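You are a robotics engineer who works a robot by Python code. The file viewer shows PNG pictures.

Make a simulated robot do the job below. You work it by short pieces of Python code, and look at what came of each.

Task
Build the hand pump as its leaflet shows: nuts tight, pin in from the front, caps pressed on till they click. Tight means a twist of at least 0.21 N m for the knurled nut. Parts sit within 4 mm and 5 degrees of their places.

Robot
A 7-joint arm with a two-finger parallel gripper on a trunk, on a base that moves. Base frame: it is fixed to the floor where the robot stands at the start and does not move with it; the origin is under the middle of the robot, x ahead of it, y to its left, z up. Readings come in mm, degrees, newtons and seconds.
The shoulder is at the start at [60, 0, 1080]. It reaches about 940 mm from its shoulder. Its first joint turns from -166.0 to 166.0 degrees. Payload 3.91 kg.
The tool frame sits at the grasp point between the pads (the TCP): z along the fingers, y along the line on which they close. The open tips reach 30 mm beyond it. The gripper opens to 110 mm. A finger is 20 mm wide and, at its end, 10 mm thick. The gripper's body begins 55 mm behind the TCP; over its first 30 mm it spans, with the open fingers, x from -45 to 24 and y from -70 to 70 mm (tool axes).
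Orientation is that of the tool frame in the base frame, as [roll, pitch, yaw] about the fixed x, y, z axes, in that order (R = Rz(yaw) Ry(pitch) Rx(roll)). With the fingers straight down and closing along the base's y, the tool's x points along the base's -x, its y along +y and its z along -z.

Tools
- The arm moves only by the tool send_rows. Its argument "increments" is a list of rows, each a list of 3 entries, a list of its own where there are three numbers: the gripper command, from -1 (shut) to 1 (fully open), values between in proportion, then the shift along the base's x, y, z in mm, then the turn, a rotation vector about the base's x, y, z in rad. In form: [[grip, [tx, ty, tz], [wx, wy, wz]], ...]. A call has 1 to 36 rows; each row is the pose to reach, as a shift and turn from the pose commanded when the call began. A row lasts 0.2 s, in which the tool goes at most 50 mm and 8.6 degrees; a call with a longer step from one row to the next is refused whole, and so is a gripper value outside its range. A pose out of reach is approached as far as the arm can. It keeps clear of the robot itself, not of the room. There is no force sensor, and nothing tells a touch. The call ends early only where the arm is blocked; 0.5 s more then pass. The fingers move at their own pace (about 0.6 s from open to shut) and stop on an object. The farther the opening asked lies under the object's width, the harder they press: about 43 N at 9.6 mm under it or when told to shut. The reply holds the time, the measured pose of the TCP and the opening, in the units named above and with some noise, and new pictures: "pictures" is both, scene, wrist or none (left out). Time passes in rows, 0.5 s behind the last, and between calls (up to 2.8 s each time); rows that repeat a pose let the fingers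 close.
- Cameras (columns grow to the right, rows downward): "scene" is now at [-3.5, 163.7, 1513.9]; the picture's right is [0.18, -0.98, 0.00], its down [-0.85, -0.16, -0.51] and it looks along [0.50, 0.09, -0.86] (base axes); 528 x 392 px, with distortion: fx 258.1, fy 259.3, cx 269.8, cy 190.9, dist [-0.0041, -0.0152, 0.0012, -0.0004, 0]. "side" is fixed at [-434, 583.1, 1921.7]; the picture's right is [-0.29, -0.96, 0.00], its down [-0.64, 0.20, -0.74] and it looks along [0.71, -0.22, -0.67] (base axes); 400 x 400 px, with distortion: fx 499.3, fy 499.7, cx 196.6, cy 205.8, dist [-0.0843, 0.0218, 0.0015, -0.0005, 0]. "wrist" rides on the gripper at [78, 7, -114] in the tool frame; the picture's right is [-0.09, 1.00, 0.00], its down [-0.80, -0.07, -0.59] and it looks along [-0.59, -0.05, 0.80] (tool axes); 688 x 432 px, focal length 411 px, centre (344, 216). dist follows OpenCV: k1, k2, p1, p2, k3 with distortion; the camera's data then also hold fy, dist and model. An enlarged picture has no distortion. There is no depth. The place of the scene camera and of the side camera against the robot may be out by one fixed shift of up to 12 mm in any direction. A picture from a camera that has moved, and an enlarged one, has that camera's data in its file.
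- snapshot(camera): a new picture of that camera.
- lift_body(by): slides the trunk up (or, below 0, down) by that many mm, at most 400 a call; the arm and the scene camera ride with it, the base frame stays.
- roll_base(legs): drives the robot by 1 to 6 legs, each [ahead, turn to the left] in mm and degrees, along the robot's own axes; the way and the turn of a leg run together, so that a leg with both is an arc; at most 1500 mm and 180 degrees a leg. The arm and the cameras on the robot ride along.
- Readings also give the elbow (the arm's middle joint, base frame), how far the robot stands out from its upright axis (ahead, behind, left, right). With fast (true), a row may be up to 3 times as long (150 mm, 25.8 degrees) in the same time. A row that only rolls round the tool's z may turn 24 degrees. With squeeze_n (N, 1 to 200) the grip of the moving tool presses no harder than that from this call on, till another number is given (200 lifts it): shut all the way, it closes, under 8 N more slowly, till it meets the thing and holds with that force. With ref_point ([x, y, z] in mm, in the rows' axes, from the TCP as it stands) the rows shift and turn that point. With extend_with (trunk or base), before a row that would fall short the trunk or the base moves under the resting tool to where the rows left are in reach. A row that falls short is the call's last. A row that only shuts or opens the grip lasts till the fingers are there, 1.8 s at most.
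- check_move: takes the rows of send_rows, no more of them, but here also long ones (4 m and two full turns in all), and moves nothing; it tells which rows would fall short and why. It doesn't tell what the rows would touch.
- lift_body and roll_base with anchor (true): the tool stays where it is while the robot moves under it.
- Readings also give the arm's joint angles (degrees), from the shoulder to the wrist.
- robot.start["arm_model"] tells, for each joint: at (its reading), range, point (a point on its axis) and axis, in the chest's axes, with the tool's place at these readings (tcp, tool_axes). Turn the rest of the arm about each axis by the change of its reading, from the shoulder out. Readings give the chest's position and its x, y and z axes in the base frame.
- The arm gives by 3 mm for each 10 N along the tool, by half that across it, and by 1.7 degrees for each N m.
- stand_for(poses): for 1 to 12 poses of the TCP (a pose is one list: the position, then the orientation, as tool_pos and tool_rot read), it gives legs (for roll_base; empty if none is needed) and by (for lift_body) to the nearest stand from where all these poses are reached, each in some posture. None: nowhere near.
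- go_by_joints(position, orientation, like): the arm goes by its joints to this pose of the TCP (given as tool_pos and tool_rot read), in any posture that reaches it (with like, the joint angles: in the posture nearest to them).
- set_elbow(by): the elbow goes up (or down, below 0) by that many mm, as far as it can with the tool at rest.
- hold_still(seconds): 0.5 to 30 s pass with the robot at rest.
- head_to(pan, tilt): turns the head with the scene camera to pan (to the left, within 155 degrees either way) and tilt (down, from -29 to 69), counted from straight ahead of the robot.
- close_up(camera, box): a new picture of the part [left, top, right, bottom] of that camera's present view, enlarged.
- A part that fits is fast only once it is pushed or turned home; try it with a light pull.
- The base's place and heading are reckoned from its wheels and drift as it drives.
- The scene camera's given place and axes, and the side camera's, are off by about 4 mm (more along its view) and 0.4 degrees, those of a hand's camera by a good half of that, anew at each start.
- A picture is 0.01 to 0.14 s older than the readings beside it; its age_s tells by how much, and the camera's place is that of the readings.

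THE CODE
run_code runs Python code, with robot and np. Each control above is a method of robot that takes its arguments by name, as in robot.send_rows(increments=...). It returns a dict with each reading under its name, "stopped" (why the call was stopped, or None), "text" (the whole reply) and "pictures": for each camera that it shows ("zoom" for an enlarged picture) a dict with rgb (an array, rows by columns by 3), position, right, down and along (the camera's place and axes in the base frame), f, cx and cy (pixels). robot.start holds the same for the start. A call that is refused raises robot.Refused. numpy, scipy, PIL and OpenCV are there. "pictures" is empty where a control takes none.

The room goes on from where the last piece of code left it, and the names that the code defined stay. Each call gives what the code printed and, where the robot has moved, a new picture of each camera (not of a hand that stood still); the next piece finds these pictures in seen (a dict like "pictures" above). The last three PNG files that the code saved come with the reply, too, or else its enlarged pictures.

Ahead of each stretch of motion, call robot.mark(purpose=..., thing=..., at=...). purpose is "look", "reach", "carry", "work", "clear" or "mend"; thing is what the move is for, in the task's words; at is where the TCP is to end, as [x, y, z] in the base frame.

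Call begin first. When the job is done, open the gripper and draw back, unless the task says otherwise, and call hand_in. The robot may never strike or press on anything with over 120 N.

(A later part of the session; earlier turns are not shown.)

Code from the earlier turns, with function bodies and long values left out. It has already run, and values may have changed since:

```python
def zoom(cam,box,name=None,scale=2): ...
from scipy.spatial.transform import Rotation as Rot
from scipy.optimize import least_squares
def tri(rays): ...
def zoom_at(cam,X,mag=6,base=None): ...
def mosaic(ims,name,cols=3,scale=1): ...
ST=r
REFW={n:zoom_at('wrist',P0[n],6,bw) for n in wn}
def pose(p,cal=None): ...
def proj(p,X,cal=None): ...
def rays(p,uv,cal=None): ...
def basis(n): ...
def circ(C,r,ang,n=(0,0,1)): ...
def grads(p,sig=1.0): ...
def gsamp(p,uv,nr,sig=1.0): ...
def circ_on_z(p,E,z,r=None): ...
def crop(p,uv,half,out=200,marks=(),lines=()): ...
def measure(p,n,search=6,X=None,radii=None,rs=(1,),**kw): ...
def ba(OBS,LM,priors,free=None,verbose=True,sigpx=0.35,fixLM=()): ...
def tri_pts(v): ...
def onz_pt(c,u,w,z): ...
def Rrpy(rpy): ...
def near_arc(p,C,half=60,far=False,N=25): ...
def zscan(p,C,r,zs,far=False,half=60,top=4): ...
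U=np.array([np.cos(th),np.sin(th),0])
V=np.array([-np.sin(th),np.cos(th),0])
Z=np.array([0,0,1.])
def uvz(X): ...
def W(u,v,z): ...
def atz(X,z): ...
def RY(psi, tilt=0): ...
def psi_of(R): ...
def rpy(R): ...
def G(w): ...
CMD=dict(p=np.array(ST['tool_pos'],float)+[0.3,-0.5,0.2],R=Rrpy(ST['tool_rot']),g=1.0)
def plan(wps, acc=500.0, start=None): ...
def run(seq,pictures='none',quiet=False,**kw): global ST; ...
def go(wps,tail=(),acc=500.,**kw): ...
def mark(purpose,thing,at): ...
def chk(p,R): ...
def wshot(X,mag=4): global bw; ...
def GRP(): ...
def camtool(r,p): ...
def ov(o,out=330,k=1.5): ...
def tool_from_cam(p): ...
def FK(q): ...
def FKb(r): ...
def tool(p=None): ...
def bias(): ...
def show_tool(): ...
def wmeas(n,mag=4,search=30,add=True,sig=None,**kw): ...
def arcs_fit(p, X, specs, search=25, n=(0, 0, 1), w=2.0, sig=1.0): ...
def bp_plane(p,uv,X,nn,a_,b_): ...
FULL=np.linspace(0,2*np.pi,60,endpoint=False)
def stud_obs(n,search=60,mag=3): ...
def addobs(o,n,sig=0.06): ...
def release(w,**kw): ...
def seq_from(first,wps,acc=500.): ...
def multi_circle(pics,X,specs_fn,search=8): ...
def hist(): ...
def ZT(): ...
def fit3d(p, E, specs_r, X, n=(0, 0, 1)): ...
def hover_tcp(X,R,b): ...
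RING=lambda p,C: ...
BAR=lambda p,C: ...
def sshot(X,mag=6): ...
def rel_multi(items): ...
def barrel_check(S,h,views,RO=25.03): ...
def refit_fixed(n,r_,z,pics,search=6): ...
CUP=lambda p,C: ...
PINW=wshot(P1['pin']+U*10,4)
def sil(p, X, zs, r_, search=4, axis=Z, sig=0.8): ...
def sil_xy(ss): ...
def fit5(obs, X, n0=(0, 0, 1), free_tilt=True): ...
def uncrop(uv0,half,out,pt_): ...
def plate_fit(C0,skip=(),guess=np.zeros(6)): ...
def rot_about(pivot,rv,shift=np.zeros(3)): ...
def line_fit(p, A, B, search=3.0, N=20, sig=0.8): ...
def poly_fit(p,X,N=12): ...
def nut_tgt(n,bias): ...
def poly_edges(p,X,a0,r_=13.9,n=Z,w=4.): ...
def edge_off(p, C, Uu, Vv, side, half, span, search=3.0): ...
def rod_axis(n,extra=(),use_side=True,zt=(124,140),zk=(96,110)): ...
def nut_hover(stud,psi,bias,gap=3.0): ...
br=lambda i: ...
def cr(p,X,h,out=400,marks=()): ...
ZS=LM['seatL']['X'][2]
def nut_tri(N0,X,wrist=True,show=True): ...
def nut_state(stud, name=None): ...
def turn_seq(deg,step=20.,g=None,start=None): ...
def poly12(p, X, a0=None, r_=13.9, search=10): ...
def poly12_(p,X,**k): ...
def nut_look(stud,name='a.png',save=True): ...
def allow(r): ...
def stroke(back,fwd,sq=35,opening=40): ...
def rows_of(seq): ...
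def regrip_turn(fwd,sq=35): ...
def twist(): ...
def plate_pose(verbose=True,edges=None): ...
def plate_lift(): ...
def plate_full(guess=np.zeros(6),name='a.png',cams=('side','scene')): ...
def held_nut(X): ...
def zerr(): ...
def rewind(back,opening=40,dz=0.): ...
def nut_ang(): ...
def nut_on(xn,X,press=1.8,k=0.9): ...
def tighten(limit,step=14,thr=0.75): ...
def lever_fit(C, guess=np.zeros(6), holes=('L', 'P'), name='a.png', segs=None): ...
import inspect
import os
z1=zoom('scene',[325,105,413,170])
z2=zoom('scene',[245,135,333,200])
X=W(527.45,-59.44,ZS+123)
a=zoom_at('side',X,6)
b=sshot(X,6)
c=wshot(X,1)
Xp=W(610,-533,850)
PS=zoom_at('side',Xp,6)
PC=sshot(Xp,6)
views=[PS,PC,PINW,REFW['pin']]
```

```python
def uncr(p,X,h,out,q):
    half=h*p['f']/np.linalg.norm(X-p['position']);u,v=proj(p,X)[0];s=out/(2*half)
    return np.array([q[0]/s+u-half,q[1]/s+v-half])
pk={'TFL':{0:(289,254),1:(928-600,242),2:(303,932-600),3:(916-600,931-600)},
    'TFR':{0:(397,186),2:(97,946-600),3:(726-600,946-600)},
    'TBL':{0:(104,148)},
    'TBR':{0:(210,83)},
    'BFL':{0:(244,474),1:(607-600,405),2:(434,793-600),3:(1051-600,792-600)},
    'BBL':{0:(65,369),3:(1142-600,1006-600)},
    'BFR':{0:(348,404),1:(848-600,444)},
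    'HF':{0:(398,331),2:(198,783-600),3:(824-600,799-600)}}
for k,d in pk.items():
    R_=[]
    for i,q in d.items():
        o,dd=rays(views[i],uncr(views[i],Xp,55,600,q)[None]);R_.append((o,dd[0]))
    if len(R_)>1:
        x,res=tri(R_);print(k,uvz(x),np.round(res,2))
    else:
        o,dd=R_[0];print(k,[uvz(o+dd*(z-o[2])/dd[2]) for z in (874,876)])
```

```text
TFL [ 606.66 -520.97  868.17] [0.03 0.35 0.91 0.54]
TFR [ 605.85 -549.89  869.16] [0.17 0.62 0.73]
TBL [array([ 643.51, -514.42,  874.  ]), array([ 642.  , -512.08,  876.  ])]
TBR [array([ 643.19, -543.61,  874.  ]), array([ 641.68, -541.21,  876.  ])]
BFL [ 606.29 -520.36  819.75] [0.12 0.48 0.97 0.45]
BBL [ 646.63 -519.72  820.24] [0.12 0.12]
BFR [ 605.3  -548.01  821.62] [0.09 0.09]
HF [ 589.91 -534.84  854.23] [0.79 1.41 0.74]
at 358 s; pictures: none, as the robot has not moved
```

```python
# model: x=[u0,v0,ztop,yaw,halfw,len,zaxis,rhead,lhead,rface,chamfer,gap]
def blk_frame(x):
    a=np.radians(x[3]);Uu=U*np.cos(a)+V*np.sin(a);Vv=np.cross(Z,Uu);return W(x[0],x[1],0),Uu,Vv
def blk_segs(x):
    O,Uu,Vv=blk_frame(x);P=lambda a,b,z:O+Uu*a+Vv*b+Z*z;w=x[4];L=x[5];zt=x[2];zb=819.3
    return dict(TF=(P(0,w,zt),P(0,-w,zt)),TL=(P(0,w,zt),P(L,w,zt)),TR=(P(0,-w,zt),P(L,-w,zt)),TB=(P(L,w,zt),P(L,-w,zt)),
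      BL=(P(0,w,zb),P(L,w,zb)),BF=(P(0,w,zb),P(0,-w,zb)),VBL=(P(L,w,zb),P(L,w,zt)))
use={0:['TF','TL','TR','TB','BL','BF','VBL'],1:['TL','BL','BF','VBL'],2:['TF'],3:['TF','TL','TR','BL']}
x=np.array([606.2,-535.1,868.6,-1.3,14.5,40.3])
for se in (5,2.5,1.5):
    ob=[]
    for i,ks in use.items():
        for k in ks:
            A,B=blk_segs(x)[k];f0,f1=(0.12,0.88)
            if (i,k) in((3,'TL'),(3,'TR')): f1=0.5
            if (i,k)==(1,'VBL'): f1=0.7
            E=line_fit(views[i],A+(B-A)*f0,A+(B-A)*f1,se*(3 if i==2 else 1.5 if i==3 else 1),10);ob.append((i,k,E))
    def f(x):
        out=[];S=blk_segs(x)
        for i,k,E in ob:
            uv=proj(views[i],np.array(S[k]));t=uv[1]-uv[0];mm=views[i]['f']/np.linalg.norm(S[k][0]-views[i]['position'])
            out.append((E-uv[0])@np.array([t[1],-t[0]])/np.linalg.norm(t)/mm*(1 if i<2 else 0.5))
        return np.concatenate(out)
    s=least_squares(f,x,loss='cauchy',f_scale=0.2);x=s.x
print(x,[(i,k,round(float(np.median(r)),2)) for (i,k,E),r in zip(ob,s.fun.reshape(-1,10))])
BLK=x.copy();O,Uu,Vv=blk_frame(x)
ims=[]
for i,p in enumerate(views):
    C=O+Z*854.2
    mk=[(E,(255,0,255)) for j,k,E in ob if j==i]
    mk+=[(proj(p,circ(C-Uu*d,r_,FULL[::2],Uu)),col) for d,r_,col in ((0.3,9.2,(0,255,0)),(14.3,9.2,(0,255,0)),(16.3,7.2,(255,255,0)))]
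    ims.append(cr(p,Xp,40,600,mk))
mosaic(ims,'a.png',2)
```

```text
[ 606.48 -535.28  868.75    0.08   14.99   40.69] [(0, 'TF', -0.11), (0, 'TL', -0.0), (0, 'TR', -0.03), (0, 'TB', 0.11), (0, 'BL', 0.0), (0, 'BF', -0.01), (0, 'VBL', -0.13), (1, 'TL', -0.03), (1, 'BL', 0.11), (1, 'BF', 0.18), (1, 'VBL', 0.0), (2, 'TF', -0.17), (3, 'TF', 0.03), (3, 'TL', -0.03), (3, 'TR', 0.02), (3, 'BL', -0.06)]
at 358 s; pictures: a.png
```

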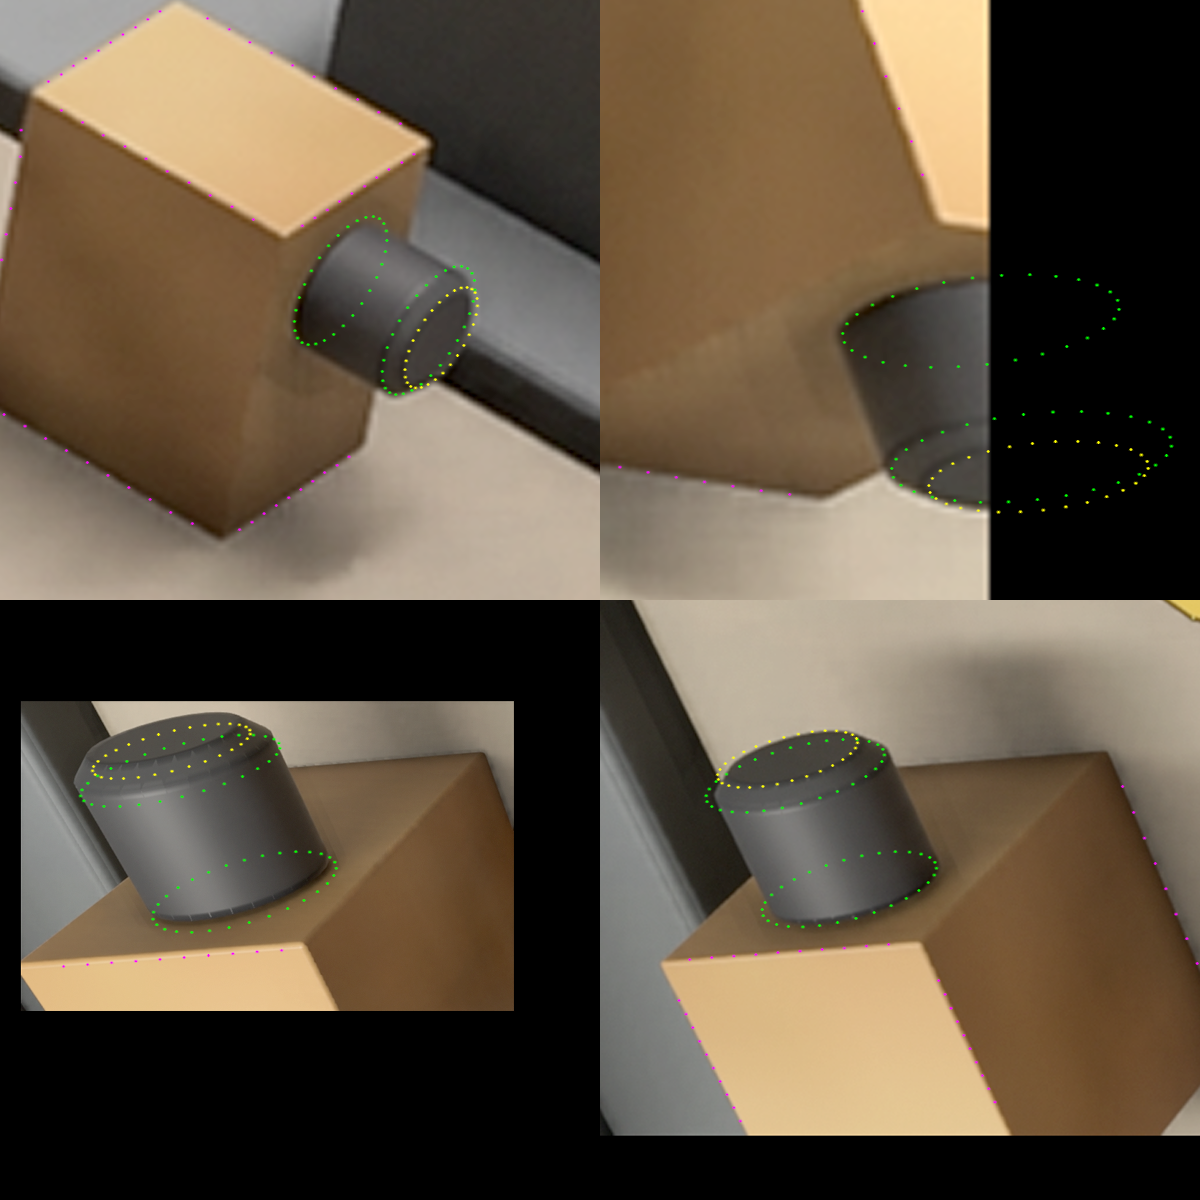

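```python
BIAS=W(0.4,1.1,0)
RP=RY(360.1)
PG=W(593.5,-535.3,873.5)
p0=CMD['p'].copy()
wps=[dict(p=atz(p0,1075),g=G(38),r=25),dict(p=W(560,-300,1075),R=RY(315),r=120),dict(p=atz(PG+BIAS,985),R=RP,g=G(36),r=60),dict(p=atz(PG+BIAS,908),v=150)]
st=dict(CMD);st['g']=G(38)
seq=release(38)+plan(wps,start=st);print(len(seq))
r=robot.check_move(increments=rows_of(seq));print(r['text'])
for j in robot.start['arm_model']['joints'] if 'joints' in robot.start['arm_model'] else [robot.start['arm_model']]: print(j)
```

```text
18
would fall short: row 14, 15, 16, 17, 18 (row 14: joint 2, 7 at its end (1 is at the shoulder); short by 35.0 mm and 7.0 degrees; another posture of the arm reaches the last pose; with extend_with the robot looks for a place from which the rows are in reach)
{'at': [-4.96, -0.71, -43.95, 115.68, -0.56, 64.81, -38.71], 'range': [[-164.0, 164.0], [-84.0, 118.0], [-147.0, 147.0], [2.0, 147.0], [-164.0, 164.0], [-115.0, 115.0], [-172.0, 172.0]], 'point': [[60.0, 0.0, -159.9], [60.0, 0.0, 0.1], [58.6, -0.1, 114.1], [84.7, -24.2, 380.4], [176.0, -98.0, 367.0], [344.0, -232.8, 265.8], [344.0, -232.9, 195.8]], 'axis': [[0.0, 0.0, -1.0], [-0.0865, 0.9962, 0.0], [-0.0123, -0.0011, 0.9999], [0.6291, 0.7773, 0.0086], [0.7059, -0.5665, -0.4252], [0.6258, 0.78, -0.0003], [0.0001, -0.0005, -1.0]], 'slides': [False, False, False, False, False, False, False], 'tcp': [344.1, -232.9, 60.8], 'tool_axes': [[-1.0, 0.0006, -0.0001], [0.0006, 1.0, -0.0005], [0.0001, -0.0005, -1.0]]}
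at 358 s; pictures: scene, wrist, side
```

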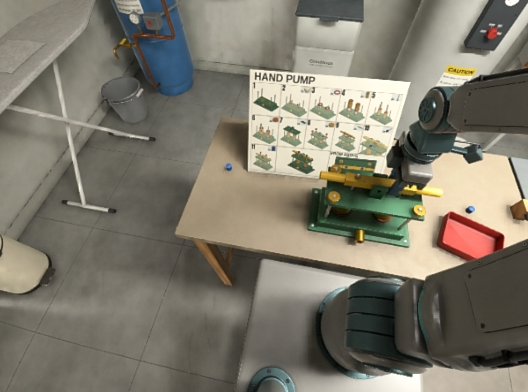

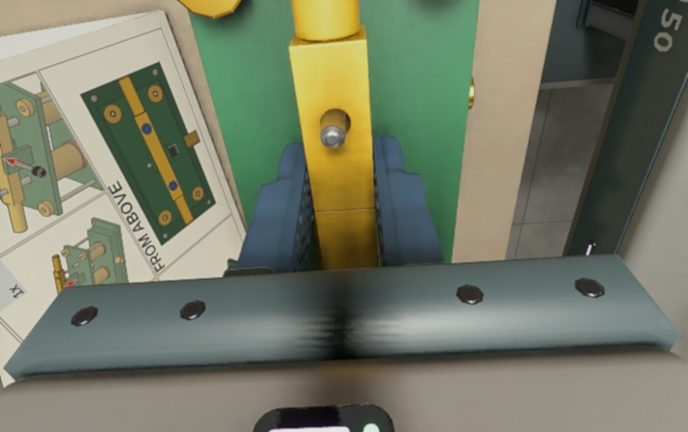

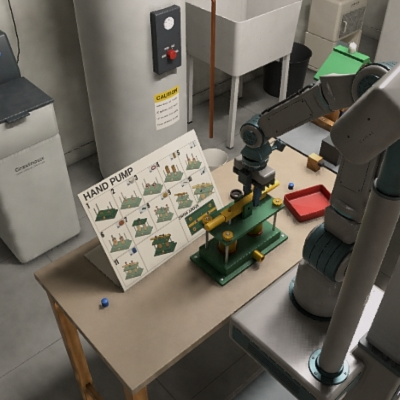

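```python
RP=RY(180.1)
def rollU(R,deg): return Rot.from_rotvec(U*np.radians(deg)).as_matrix()@R
g=G(36)
def test(roll,uh=442):
    Rr=rollU(RY(179.65),roll);off=Rr@np.array([0,0,20.])
    H=W(uh,-59,998.6)-off
    s=[(g,atz(p0,1075),CMD['R']),(g,W(560,-300,1075),RY(225)),(g,atz(PG,985),RP),(g,PG,RP),(g,PG-U*58,RP),(g,atz(PG-U*58,1000),RP),(g,W(470,-300,1070),RP),(g,H+Z*30,Rr),(g,H,Rr),(g,H+U*53,Rr)]
    r=robot.check_move(increments=rows_of(s));print(roll,uh,r['text'])
for roll in (0,15,30,45): test(roll)
```

```text
0 442 would fall short: row 9 (row 9: joint 4 at its end (1 is at the shoulder); short by 30.0 mm and 0.0 degrees; another posture of the arm reaches the last pose; with extend_with the robot looks for a place from which the rows are in reach)
15 442 would fall short: row 9 (row 9: joint 4 at its end (1 is at the shoulder); short by 18.0 mm and 0.0 degrees; another posture of the arm reaches the last pose; with extend_with the robot looks for a place from which the rows are in reach)
30 442 every row is in reach
45 442 every row is in reach
at 358 s; pictures: scene, wrist, side
```

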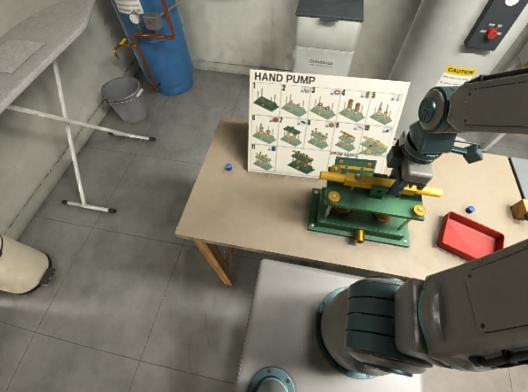

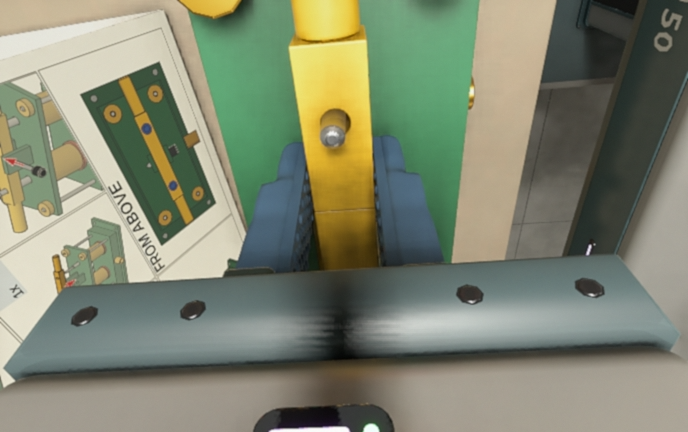

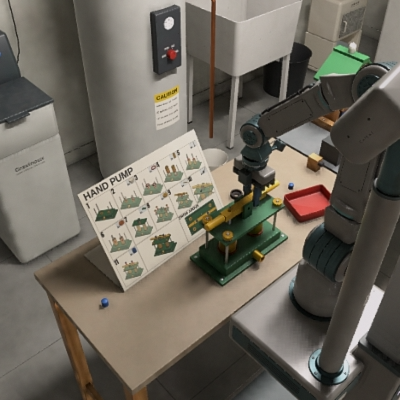

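```python
p0=CMD['p'].copy()
mark('clear','lever',atz(p0,1075))
run(release(38))
mark('reach','pin',PG+BIAS)
go([dict(p=atz(p0,1080),r=25),dict(p=W(560,-300,1080),R=RY(225),r=120),dict(p=atz(PG+BIAS,985),R=RP,g=G(34),r=60),dict(p=atz(PG+BIAS,905),v=150)])
w=wshot(W(598,-535,853),1);PW2=wshot(W(598,-535,853),3)
X=W(527.45,-59.44,ZS+123)
LS=zoom_at('side',X,6);LC=sshot(X,6)
mosaic([LS,LC],'a.png',cols=2,scale=1.8)
mosaic([w,PW2,zoom_at('side',PG,6)],'b.png',cols=3)
```

```text
rows 1 t 358.1 uvz [ 527.53  -89.63 1022.1 ] err [-0.52 -0.47 -0.66] [-0.2  -0.   -0.21] w 37.7 j [-87.6, -14.4, -90.8, 136.0, -20.5, 45.6, -78.4] chest 1078.3
rows 17 t 362.1 uvz [ 592.77 -534.8   904.5 ] err [-1.13 -0.6  -0.5 ] [-0.    0.2  -0.13] w 34.8 j [-99.0, -62.7, -128.0, 75.3, -50.5, 65.8, -24.0] chest 1077.8
at 362 s; pictures: scene, wrist, side, a.png
```

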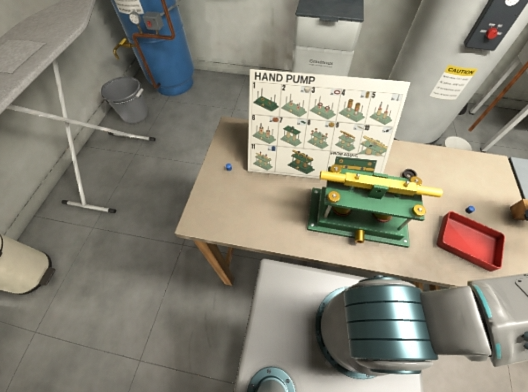

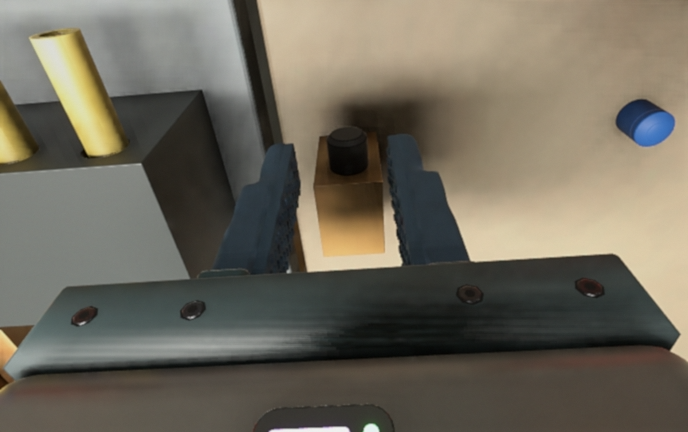

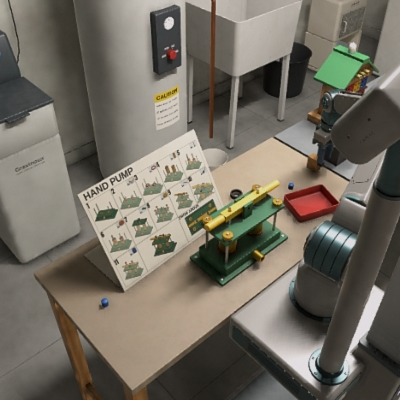

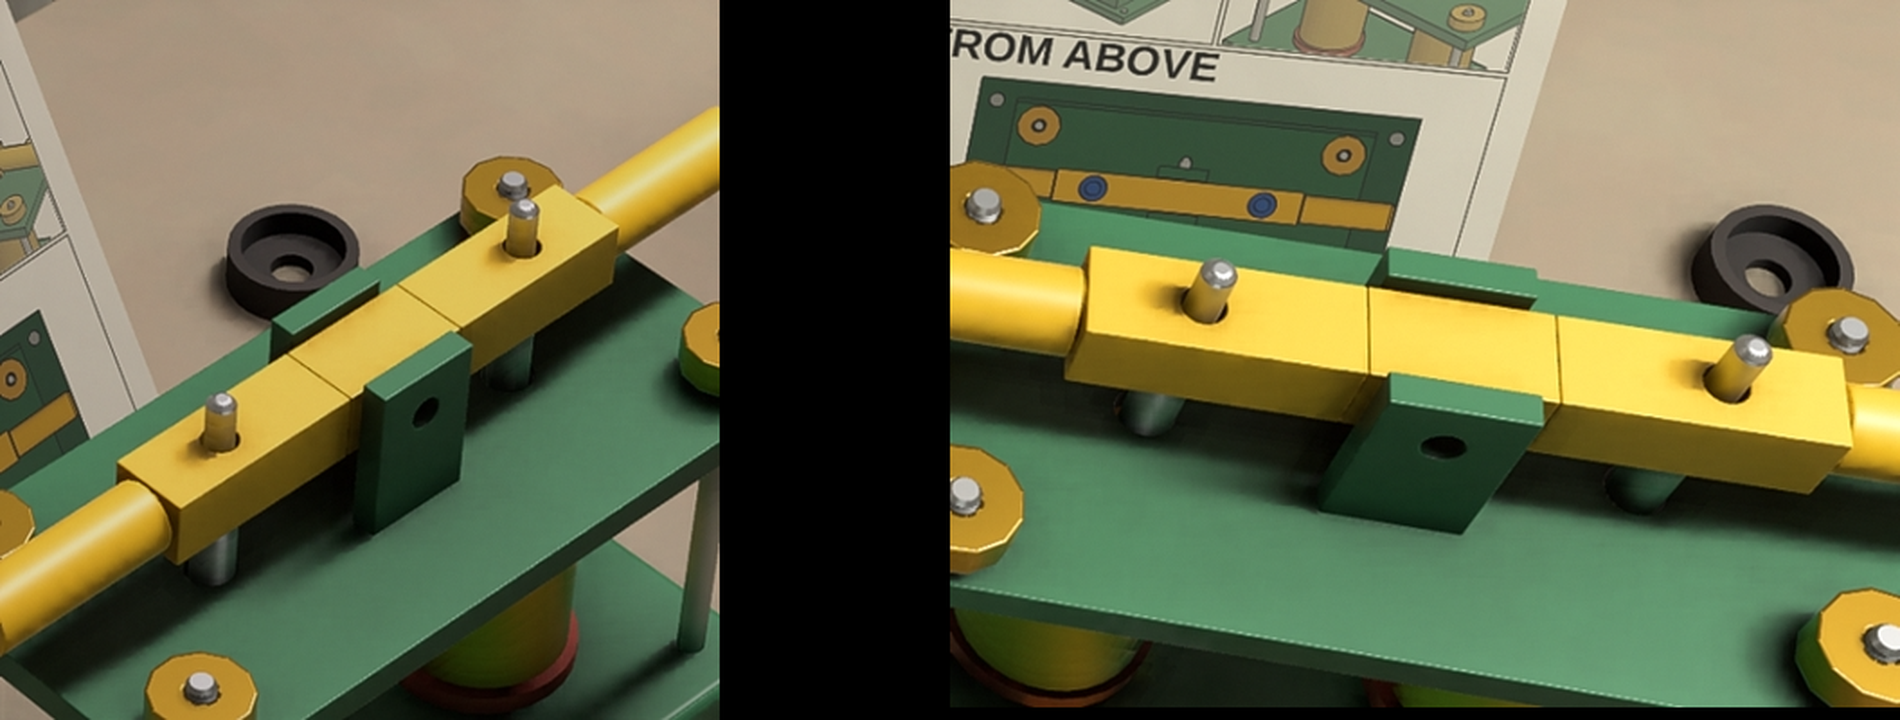

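```python
xl,_=lever_fit(W(527.45,-59.44,ZS+133),holes=('L','R'),name=None,segs=[((a,v0,z),(a,v1,z)) for a,z in ((-11.5,0),(11.5,0),(-11.5,-19.5)) for v0,v1 in ((72,45),(45,25),(-25,-45),(-55,-72))])
H0=W(507.25,-59,ZS+122.7)
ob=[];mk=[]
for p in (LS,LC):
    o=arcs_fit(p,H0,[(4.5,0,FULL)],6,n=U,w=1.5,sig=0.8);print(uvz(o['C']),o['rms'],o['frac']);ob.append(o)
x,res=tri([(lambda r:(r[0],r[1][0]))(rays(o['p'],o['uv'][None])) for o in ob]);print('hole',uvz(x),res,x[2]-ZS)
HOLE=x
ims=[cr(o['p'],H0,15,400,[(o['E'],(255,0,255))]) for o in ob]
C=W(606.48,-535.28,853.6)
mk=[(proj(PW2,circ(C-U*d,r_,FULL[::2],U)),col) for d,r_,col in ((0.5,9.,(0,255,0)),(14.5,9.,(0,255,0)),(16.5,7.,(255,255,0)))]
mk+=[(proj(PW2,np.linspace(*blk_segs(BLK)[k],10)),(255,0,255)) for k in ('TF','TL','TR','TB','BF')]
ims.append(cr(PW2,C,35,800,mk))
mosaic(ims[:2],'a.png',2);mosaic(ims[2:],'b.png',1)
show_tool()
```

```text
lever shift [-0.4  -0.39  0.01] rot [0.08 0.14 0.1 ] n 3 21 med px 0.14
[507.25 -59.42 997.56] 0.09019359958925666 1.0
[507.25 -59.   997.8 ] 0.08888859212658318 1.0
hole [506.78 -58.78 998.36] [np.float64(0.07563455723389743), np.float64(0.07563455723372096)] 122.54169705520815
tool [ 593.28 -534.89  903.73] cmd-tool [0.62 0.69 1.27] rot err [-0.05  0.19 -0.14]
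at 362 s; pictures: a.png, b.png
```

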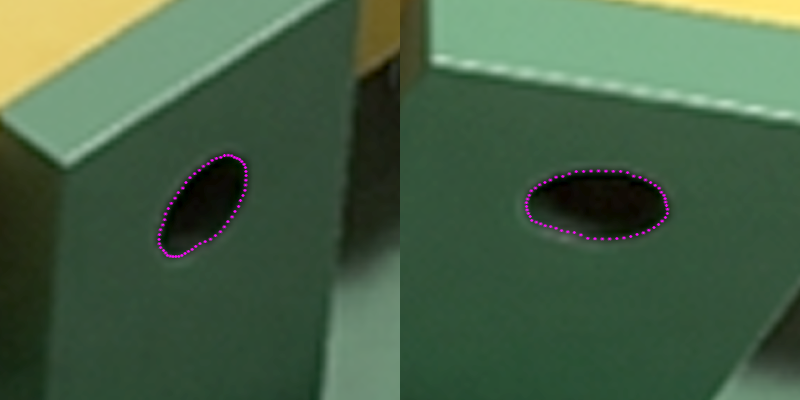

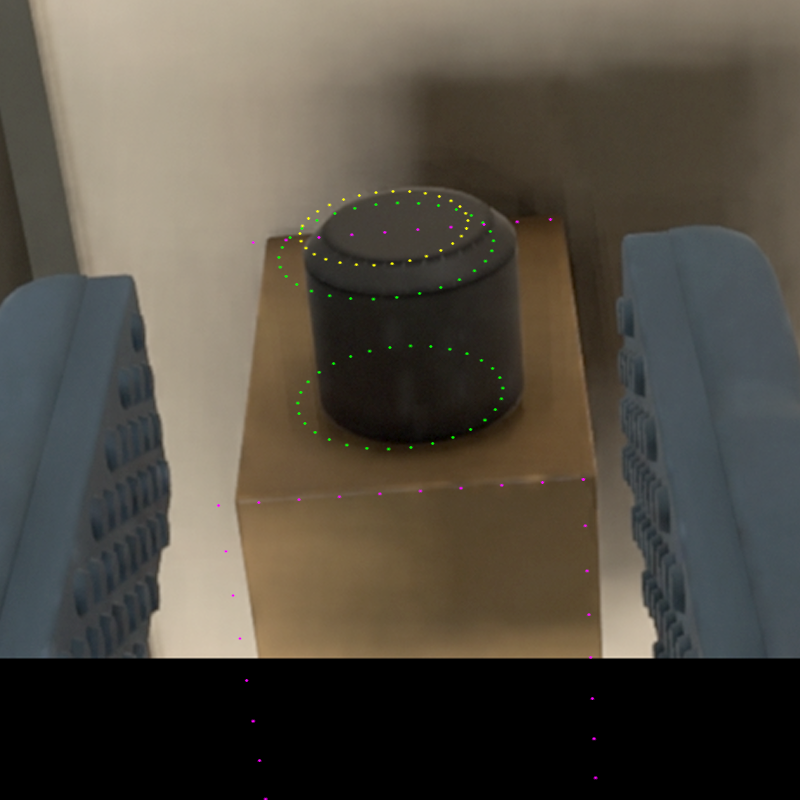

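```python
def head_fit(p,C,n,show=None):
    # C: centre of the head's inner face; n: axis toward the tip. fits the visible arcs
    a_,b_=basis(n);o,_=pose(p);vd=o-C;vd-=n*(vd@n);a0=np.arctan2(vd@b_,vd@a_)
    near=a0+np.radians(np.linspace(-75,75,30))
    o1=arcs_fit(p,C,[(9.,0,near),(9.,-14,near),(7.,-16,FULL)],30,n=n,w=4,sig=1.2)
    return o1
o=head_fit(PW2,W(605.98,-535.28,853.6),U);print(uvz(o['C']),o['rms'],o['frac'])
xx,nn,rm=fit5([(PW2,o['E'],[(9.,0),(9.,-14),(7.,-16)])],o['C'],U,False);print(uvz(xx),uvz(nn),rm)
pt,Rt=tool(PW2);print('tool',uvz(pt),'rel',uvz(xx-pt),uvz(o['C']-pt))
mosaic([cr(PW2,o['C'],25,700,[(o['E'],(255,0,255))])],'a.png',1)
```

```text
[ 605.98 -533.35  852.91] 0.15474849324087714 1.0
[ 605.91 -533.27  853.08] [1. 0. 0.] 0.1254241607311295
tool [ 593.28 -534.89  903.73] rel [ 12.63   1.61 -50.65] [ 12.7    1.53 -50.81]
at 362 s; pictures: a.png
```

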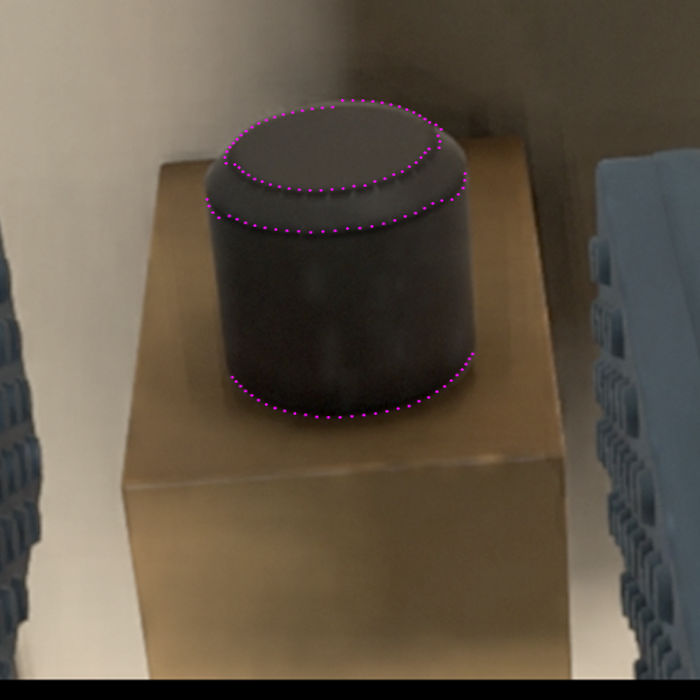

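```python
tg=CMD['p']+W(0.1,1.5,-30)
mark('reach','pin',tg)
go([dict(p=tg,g=G(30),v=100)],tail=[-1],squeeze_n=42)
PW3=wshot(W(600,-534,853),3);pt,Rt=show_tool()
o=head_fit(PW3,W(605.98,-533.8,853.),U);print(uvz(o['C']),o['rms'],o['frac'],'in tool',Rt.T@(o['C']-pt))
mosaic([cr(PW3,o['C'],28,600,[(o['E'],(255,0,255))]),cr(zoom_at('side',o['C'],6),o['C'],60,600)],'a.png',2)
```

```text
rows 4 t 363.5 uvz [ 593.59 -533.96  874.1 ] err [-0.41 -1.26 -0.9 ] [-0.1   0.2  -0.13] w 16.5 j [-99.5, -65.1, -129.2, 75.7, -52.2, 63.3, -22.9] chest 1077.8
tool [ 595.07 -533.2   874.76] cmd-tool [-1.07  0.5   0.24] rot err [ 0.08  0.22 -0.17]
[ 605.98 -533.24  855.83] 0.11457048283030691 0.9083333333333333 in tool [-10.98  -0.05  18.89]
at 364 s; pictures: scene, wrist, side, a.png
```

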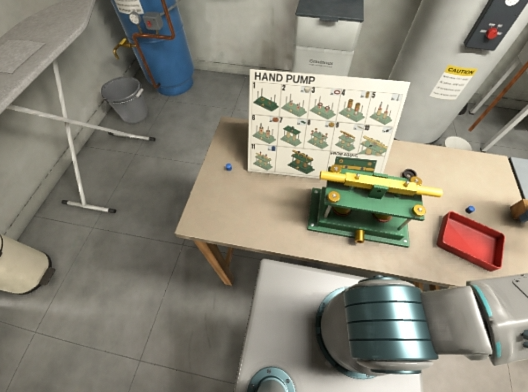

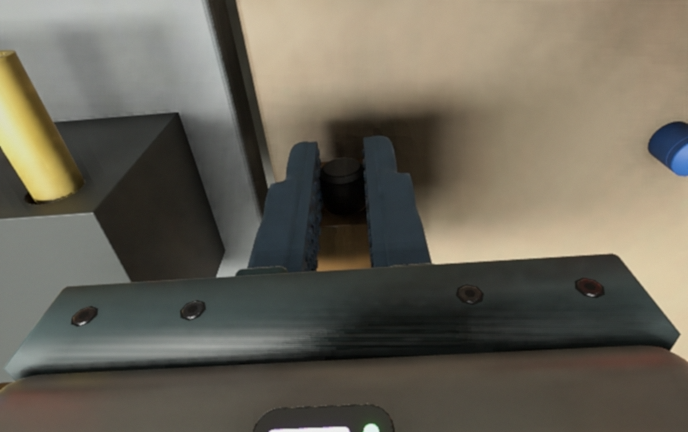

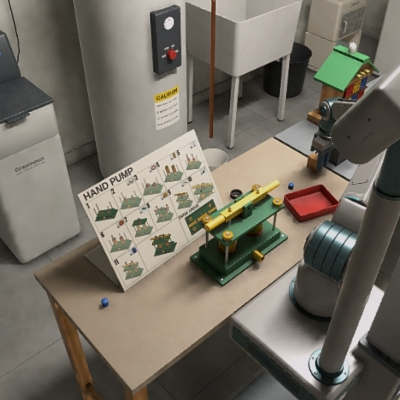

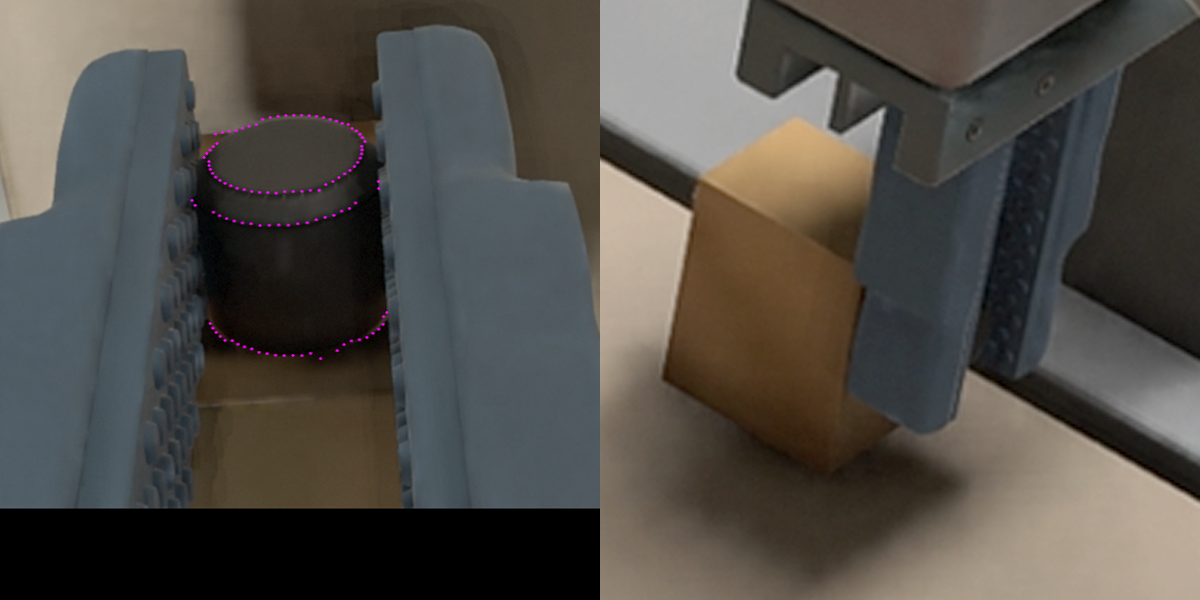

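```python
PGR=CMD['p'].copy();ax_=U*np.cos(np.radians(0.1))+V*np.sin(np.radians(0.1))
mark('work','pin',PGR-ax_*60)
go([dict(p=PGR-ax_*22,v=50)])
PW4=wshot(W(585,-534,853),2.5);pt,Rt=show_tool()
s4=zoom_at('side',Xp,6)
mk=lambda p:[(proj(p,np.linspace(*blk_segs(BLK)[k],10)),(255,0,255)) for k in ('TF','TL','TR','TB','BL')]
mosaic([cr(PW4,W(590,-534,853),35,600,mk(PW4)),cr(s4,Xp,60,600,mk(s4))],'a.png',2)
```

```text
rows 3 t 364.5 uvz [ 570.61 -533.68  874.3 ] err [-1.39 -0.94 -0.7 ] [-0.1   0.2  -0.13] w 16.5 j [-96.5, -63.8, -128.9, 79.4, -52.5, 61.9, -23.1] chest 1077.8
tool [ 571.87 -532.99  874.31] cmd-tool [0.13 0.25 0.69] rot err [-0.01  0.2  -0.18]
at 365 s; pictures: scene, wrist, side, a.png
```

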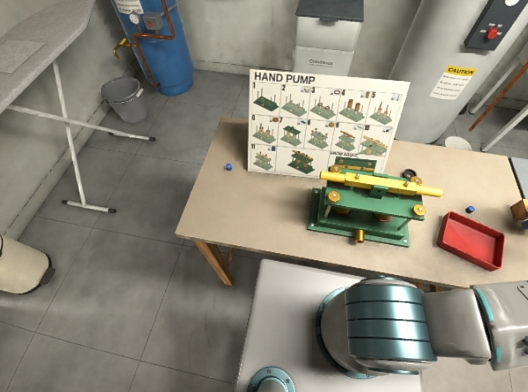

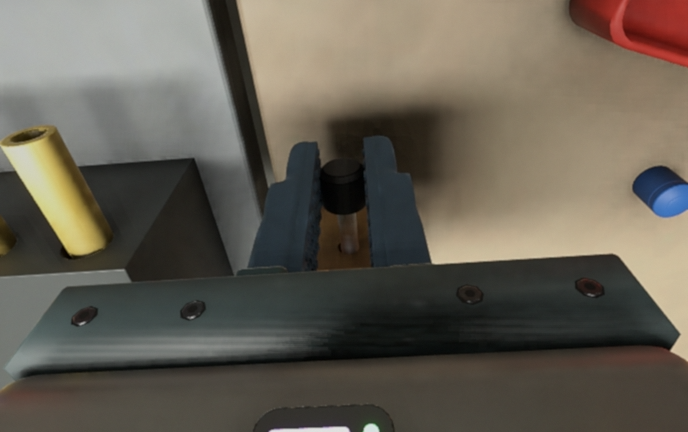

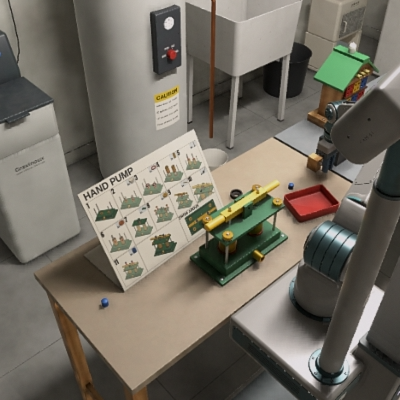

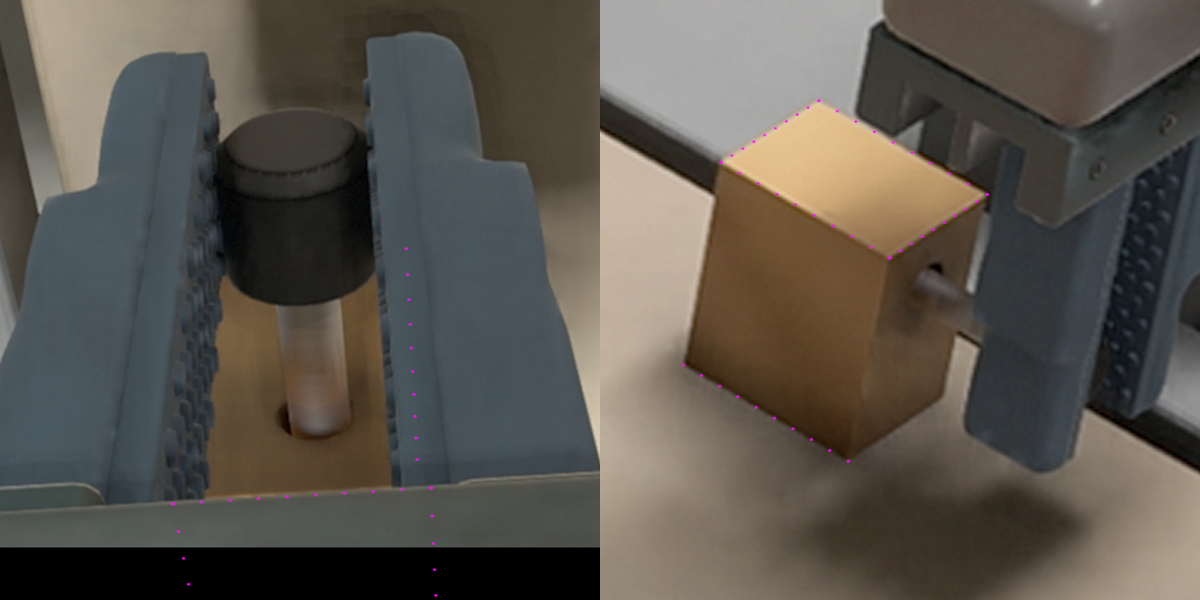

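```python
HELD=np.array([-12.4,0,20.8])   # inner face of the head in the tool frame
AXP=U*np.cos(np.radians(-0.35))+V*np.sin(np.radians(-0.35))
RI=Rot.from_rotvec(AXP*np.radians(33)).as_matrix()@RY(179.65)
HOLE=W(507.0,-59.0,998.5)
hv=hover_tcp(HOLE-AXP*60,RI,BIAS);print(uvz(hv))
out=PGR-ax_*64
wps=[dict(p=out,v=90,r=6),dict(p=atz(out-U*6,960),r=60),dict(p=W(450,-290,1050),R=RI,r=100),dict(p=hv,v=150)]
seq=plan(wps);print(len(seq))
for g_,x_,R_ in seq: print(uvz(x_+R_@(HELD+[-50,0,0])),end=' ')
print(robot.check_move(increments=rows_of(seq))['text'])
```

```text
[ 434.93  -68.79 1015.94]
19
[ 624.67 -532.65  854.2 ] [ 606.85 -532.68  854.2 ] [ 591.97 -532.7   860.25] [ 589.68 -532.7   892.66] [ 582.91 -518.82  933.96] [ 571.07 -479.99  957.98] [ 558.56 -437.02  973.6 ] [ 546.06 -394.07  989.35] [ 533.79 -350.91 1004.69] [ 523.23 -306.08 1015.91] [ 516.49 -270.35 1020.98] [ 511.95 -241.02 1022.12] [ 508.41 -211.55 1020.97] [ 505.87 -182.14 1017.63] [ 503.87 -152.85 1013.13] [ 501.88 -123.55 1008.62] [ 499.88  -94.25 1004.11] [498.06 -67.52 999.99] [497.4  -57.84 998.5 ] every row is in reach
at 365 s; pictures: scene, wrist, side
```

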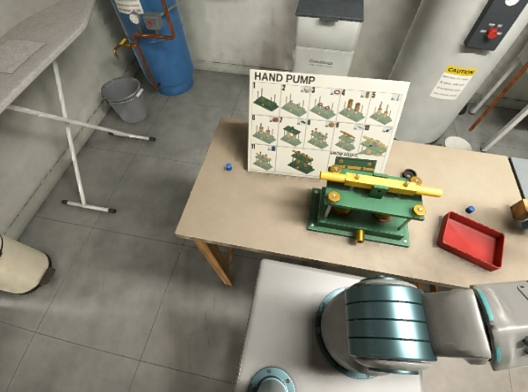

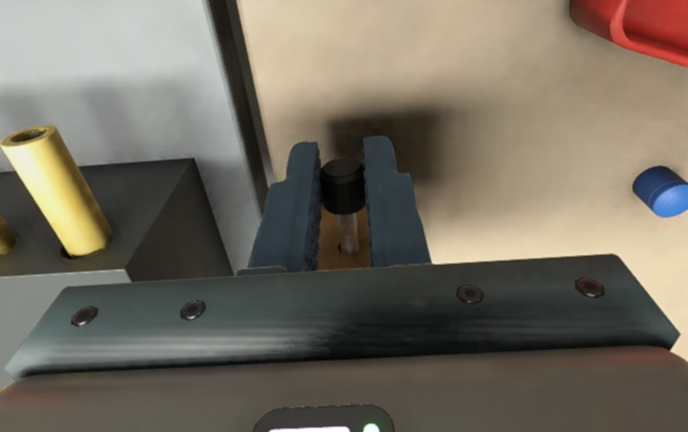

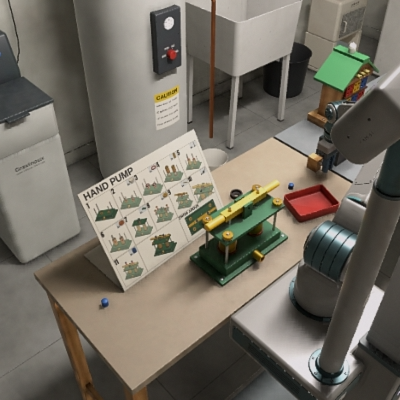

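```python
mark('work','pin',PGR-ax_*62)
go([dict(p=PGR-ax_*62,v=90)])
Xq=W(570,-534,853.5)
PW5=wshot(W(550,-534,853),2.2);pt,Rt=show_tool()
s5=zoom_at('side',Xq,6);c5=sshot(Xq,6)
mosaic([cr(PW5,W(552,-534,853),35,600),cr(s5,Xq,60,600),cr(c5,Xq,60,600)],'a.png',3)
print(uvz(ST['elbow']) if 'elbow' in ST else ST.keys())
```

```text
rows 4 t 365.7 uvz [ 530.75 -534.18  874.2 ] err [-1.25 -1.38 -0.8 ] [-0.1   0.2  -0.13] w 16.5 j [-91.2, -61.6, -128.5, 85.5, -53.2, 59.6, -23.7] chest 1077.8
tool [ 531.35 -534.22  873.55] cmd-tool [0.65 1.41 1.45] rot err [-0.01  0.24 -0.09]
[ 256.47 -376.06 1236.4 ]
at 366 s; pictures: scene, wrist, side, a.png
```

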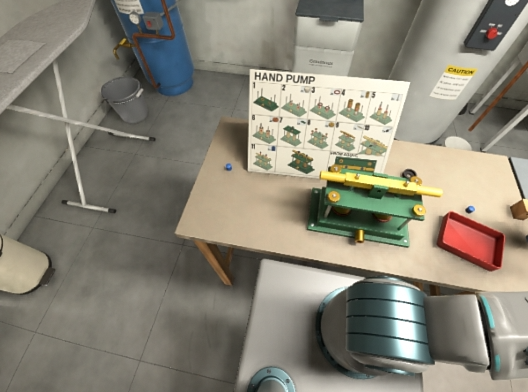

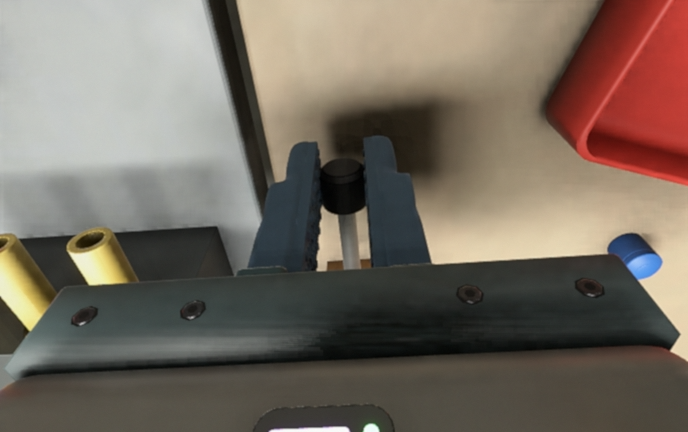

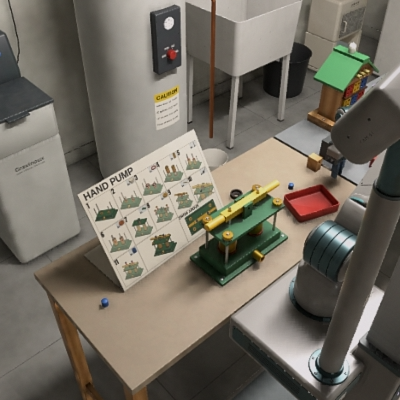

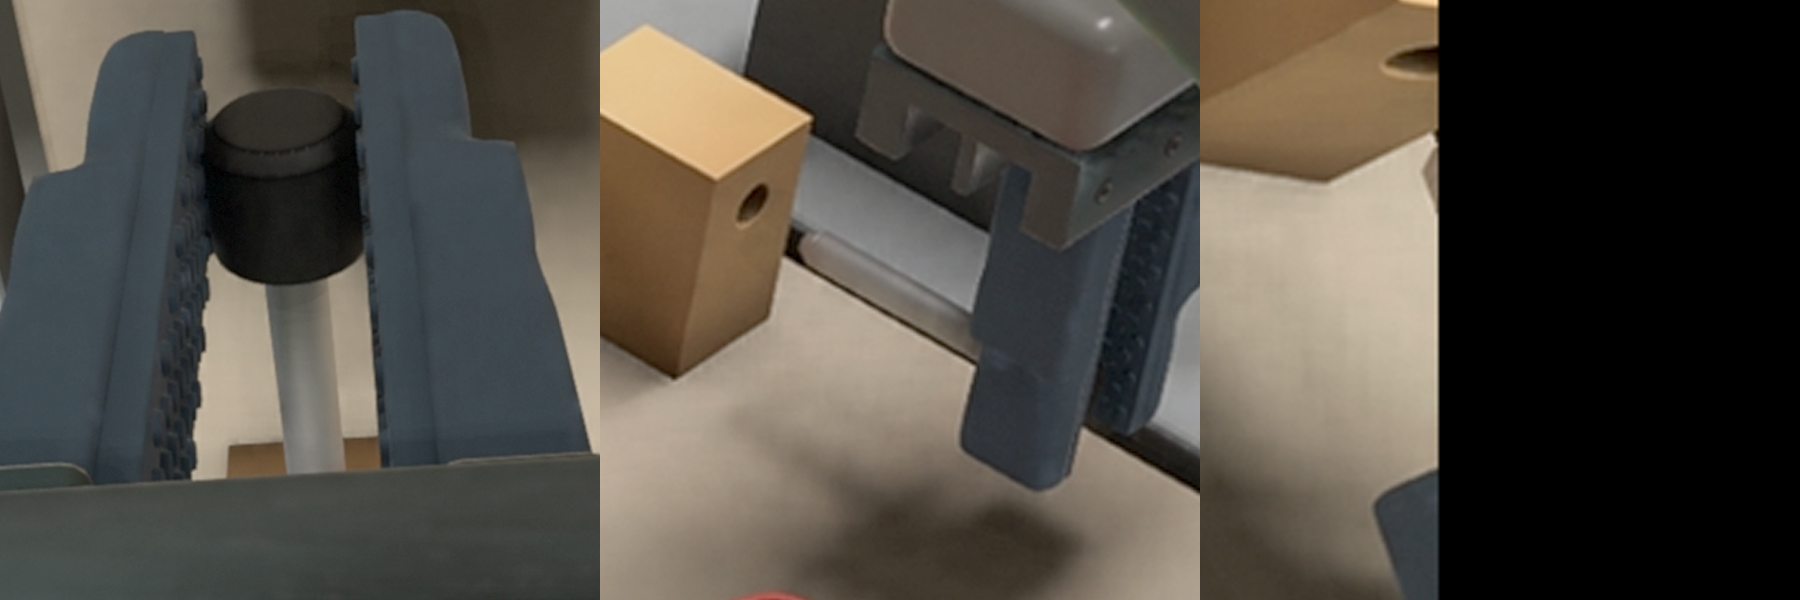

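```python
mark('carry','pin',hv)
wps=[dict(p=atz(CMD['p']-U*15,960),r=70),dict(p=W(440,-280,1055),R=RI,r=100),dict(p=hv,v=160)]
seq=plan(wps)
print(robot.check_move(increments=rows_of(seq))['text'])
run(seq)
print('elbow',uvz(ST['elbow']))
Xq=HOLE-AXP*20
PW6=wshot(HOLE-AXP*50,2.2);pt,Rt=show_tool()
s6=zoom_at('side',Xq,6);c6=sshot(Xq,6)
mosaic([cr(PW6,HOLE-AXP*50,35,600),cr(s6,Xq,45,600),cr(c6,Xq,45,600)],'a.png',3)
```

```text
every row is in reach
rows 17 t 369.4 uvz [ 434.93  -72.86 1016.8 ] err [ 0.   -4.08  0.86] [-0.1   0.2   0.12] w 16.5 j [-61.1, -32.6, -82.3, 146.7, -1.1, 48.8, -15.5] chest 1078.1
elbow [ 158.69 -227.78 1400.3 ]
tool [ 434.9   -73.38 1016.06] cmd-tool [ 0.03  4.59 -0.11] rot err [ 0.04  0.17 -0.  ]
at 369 s; pictures: scene, wrist, side, a.png
```

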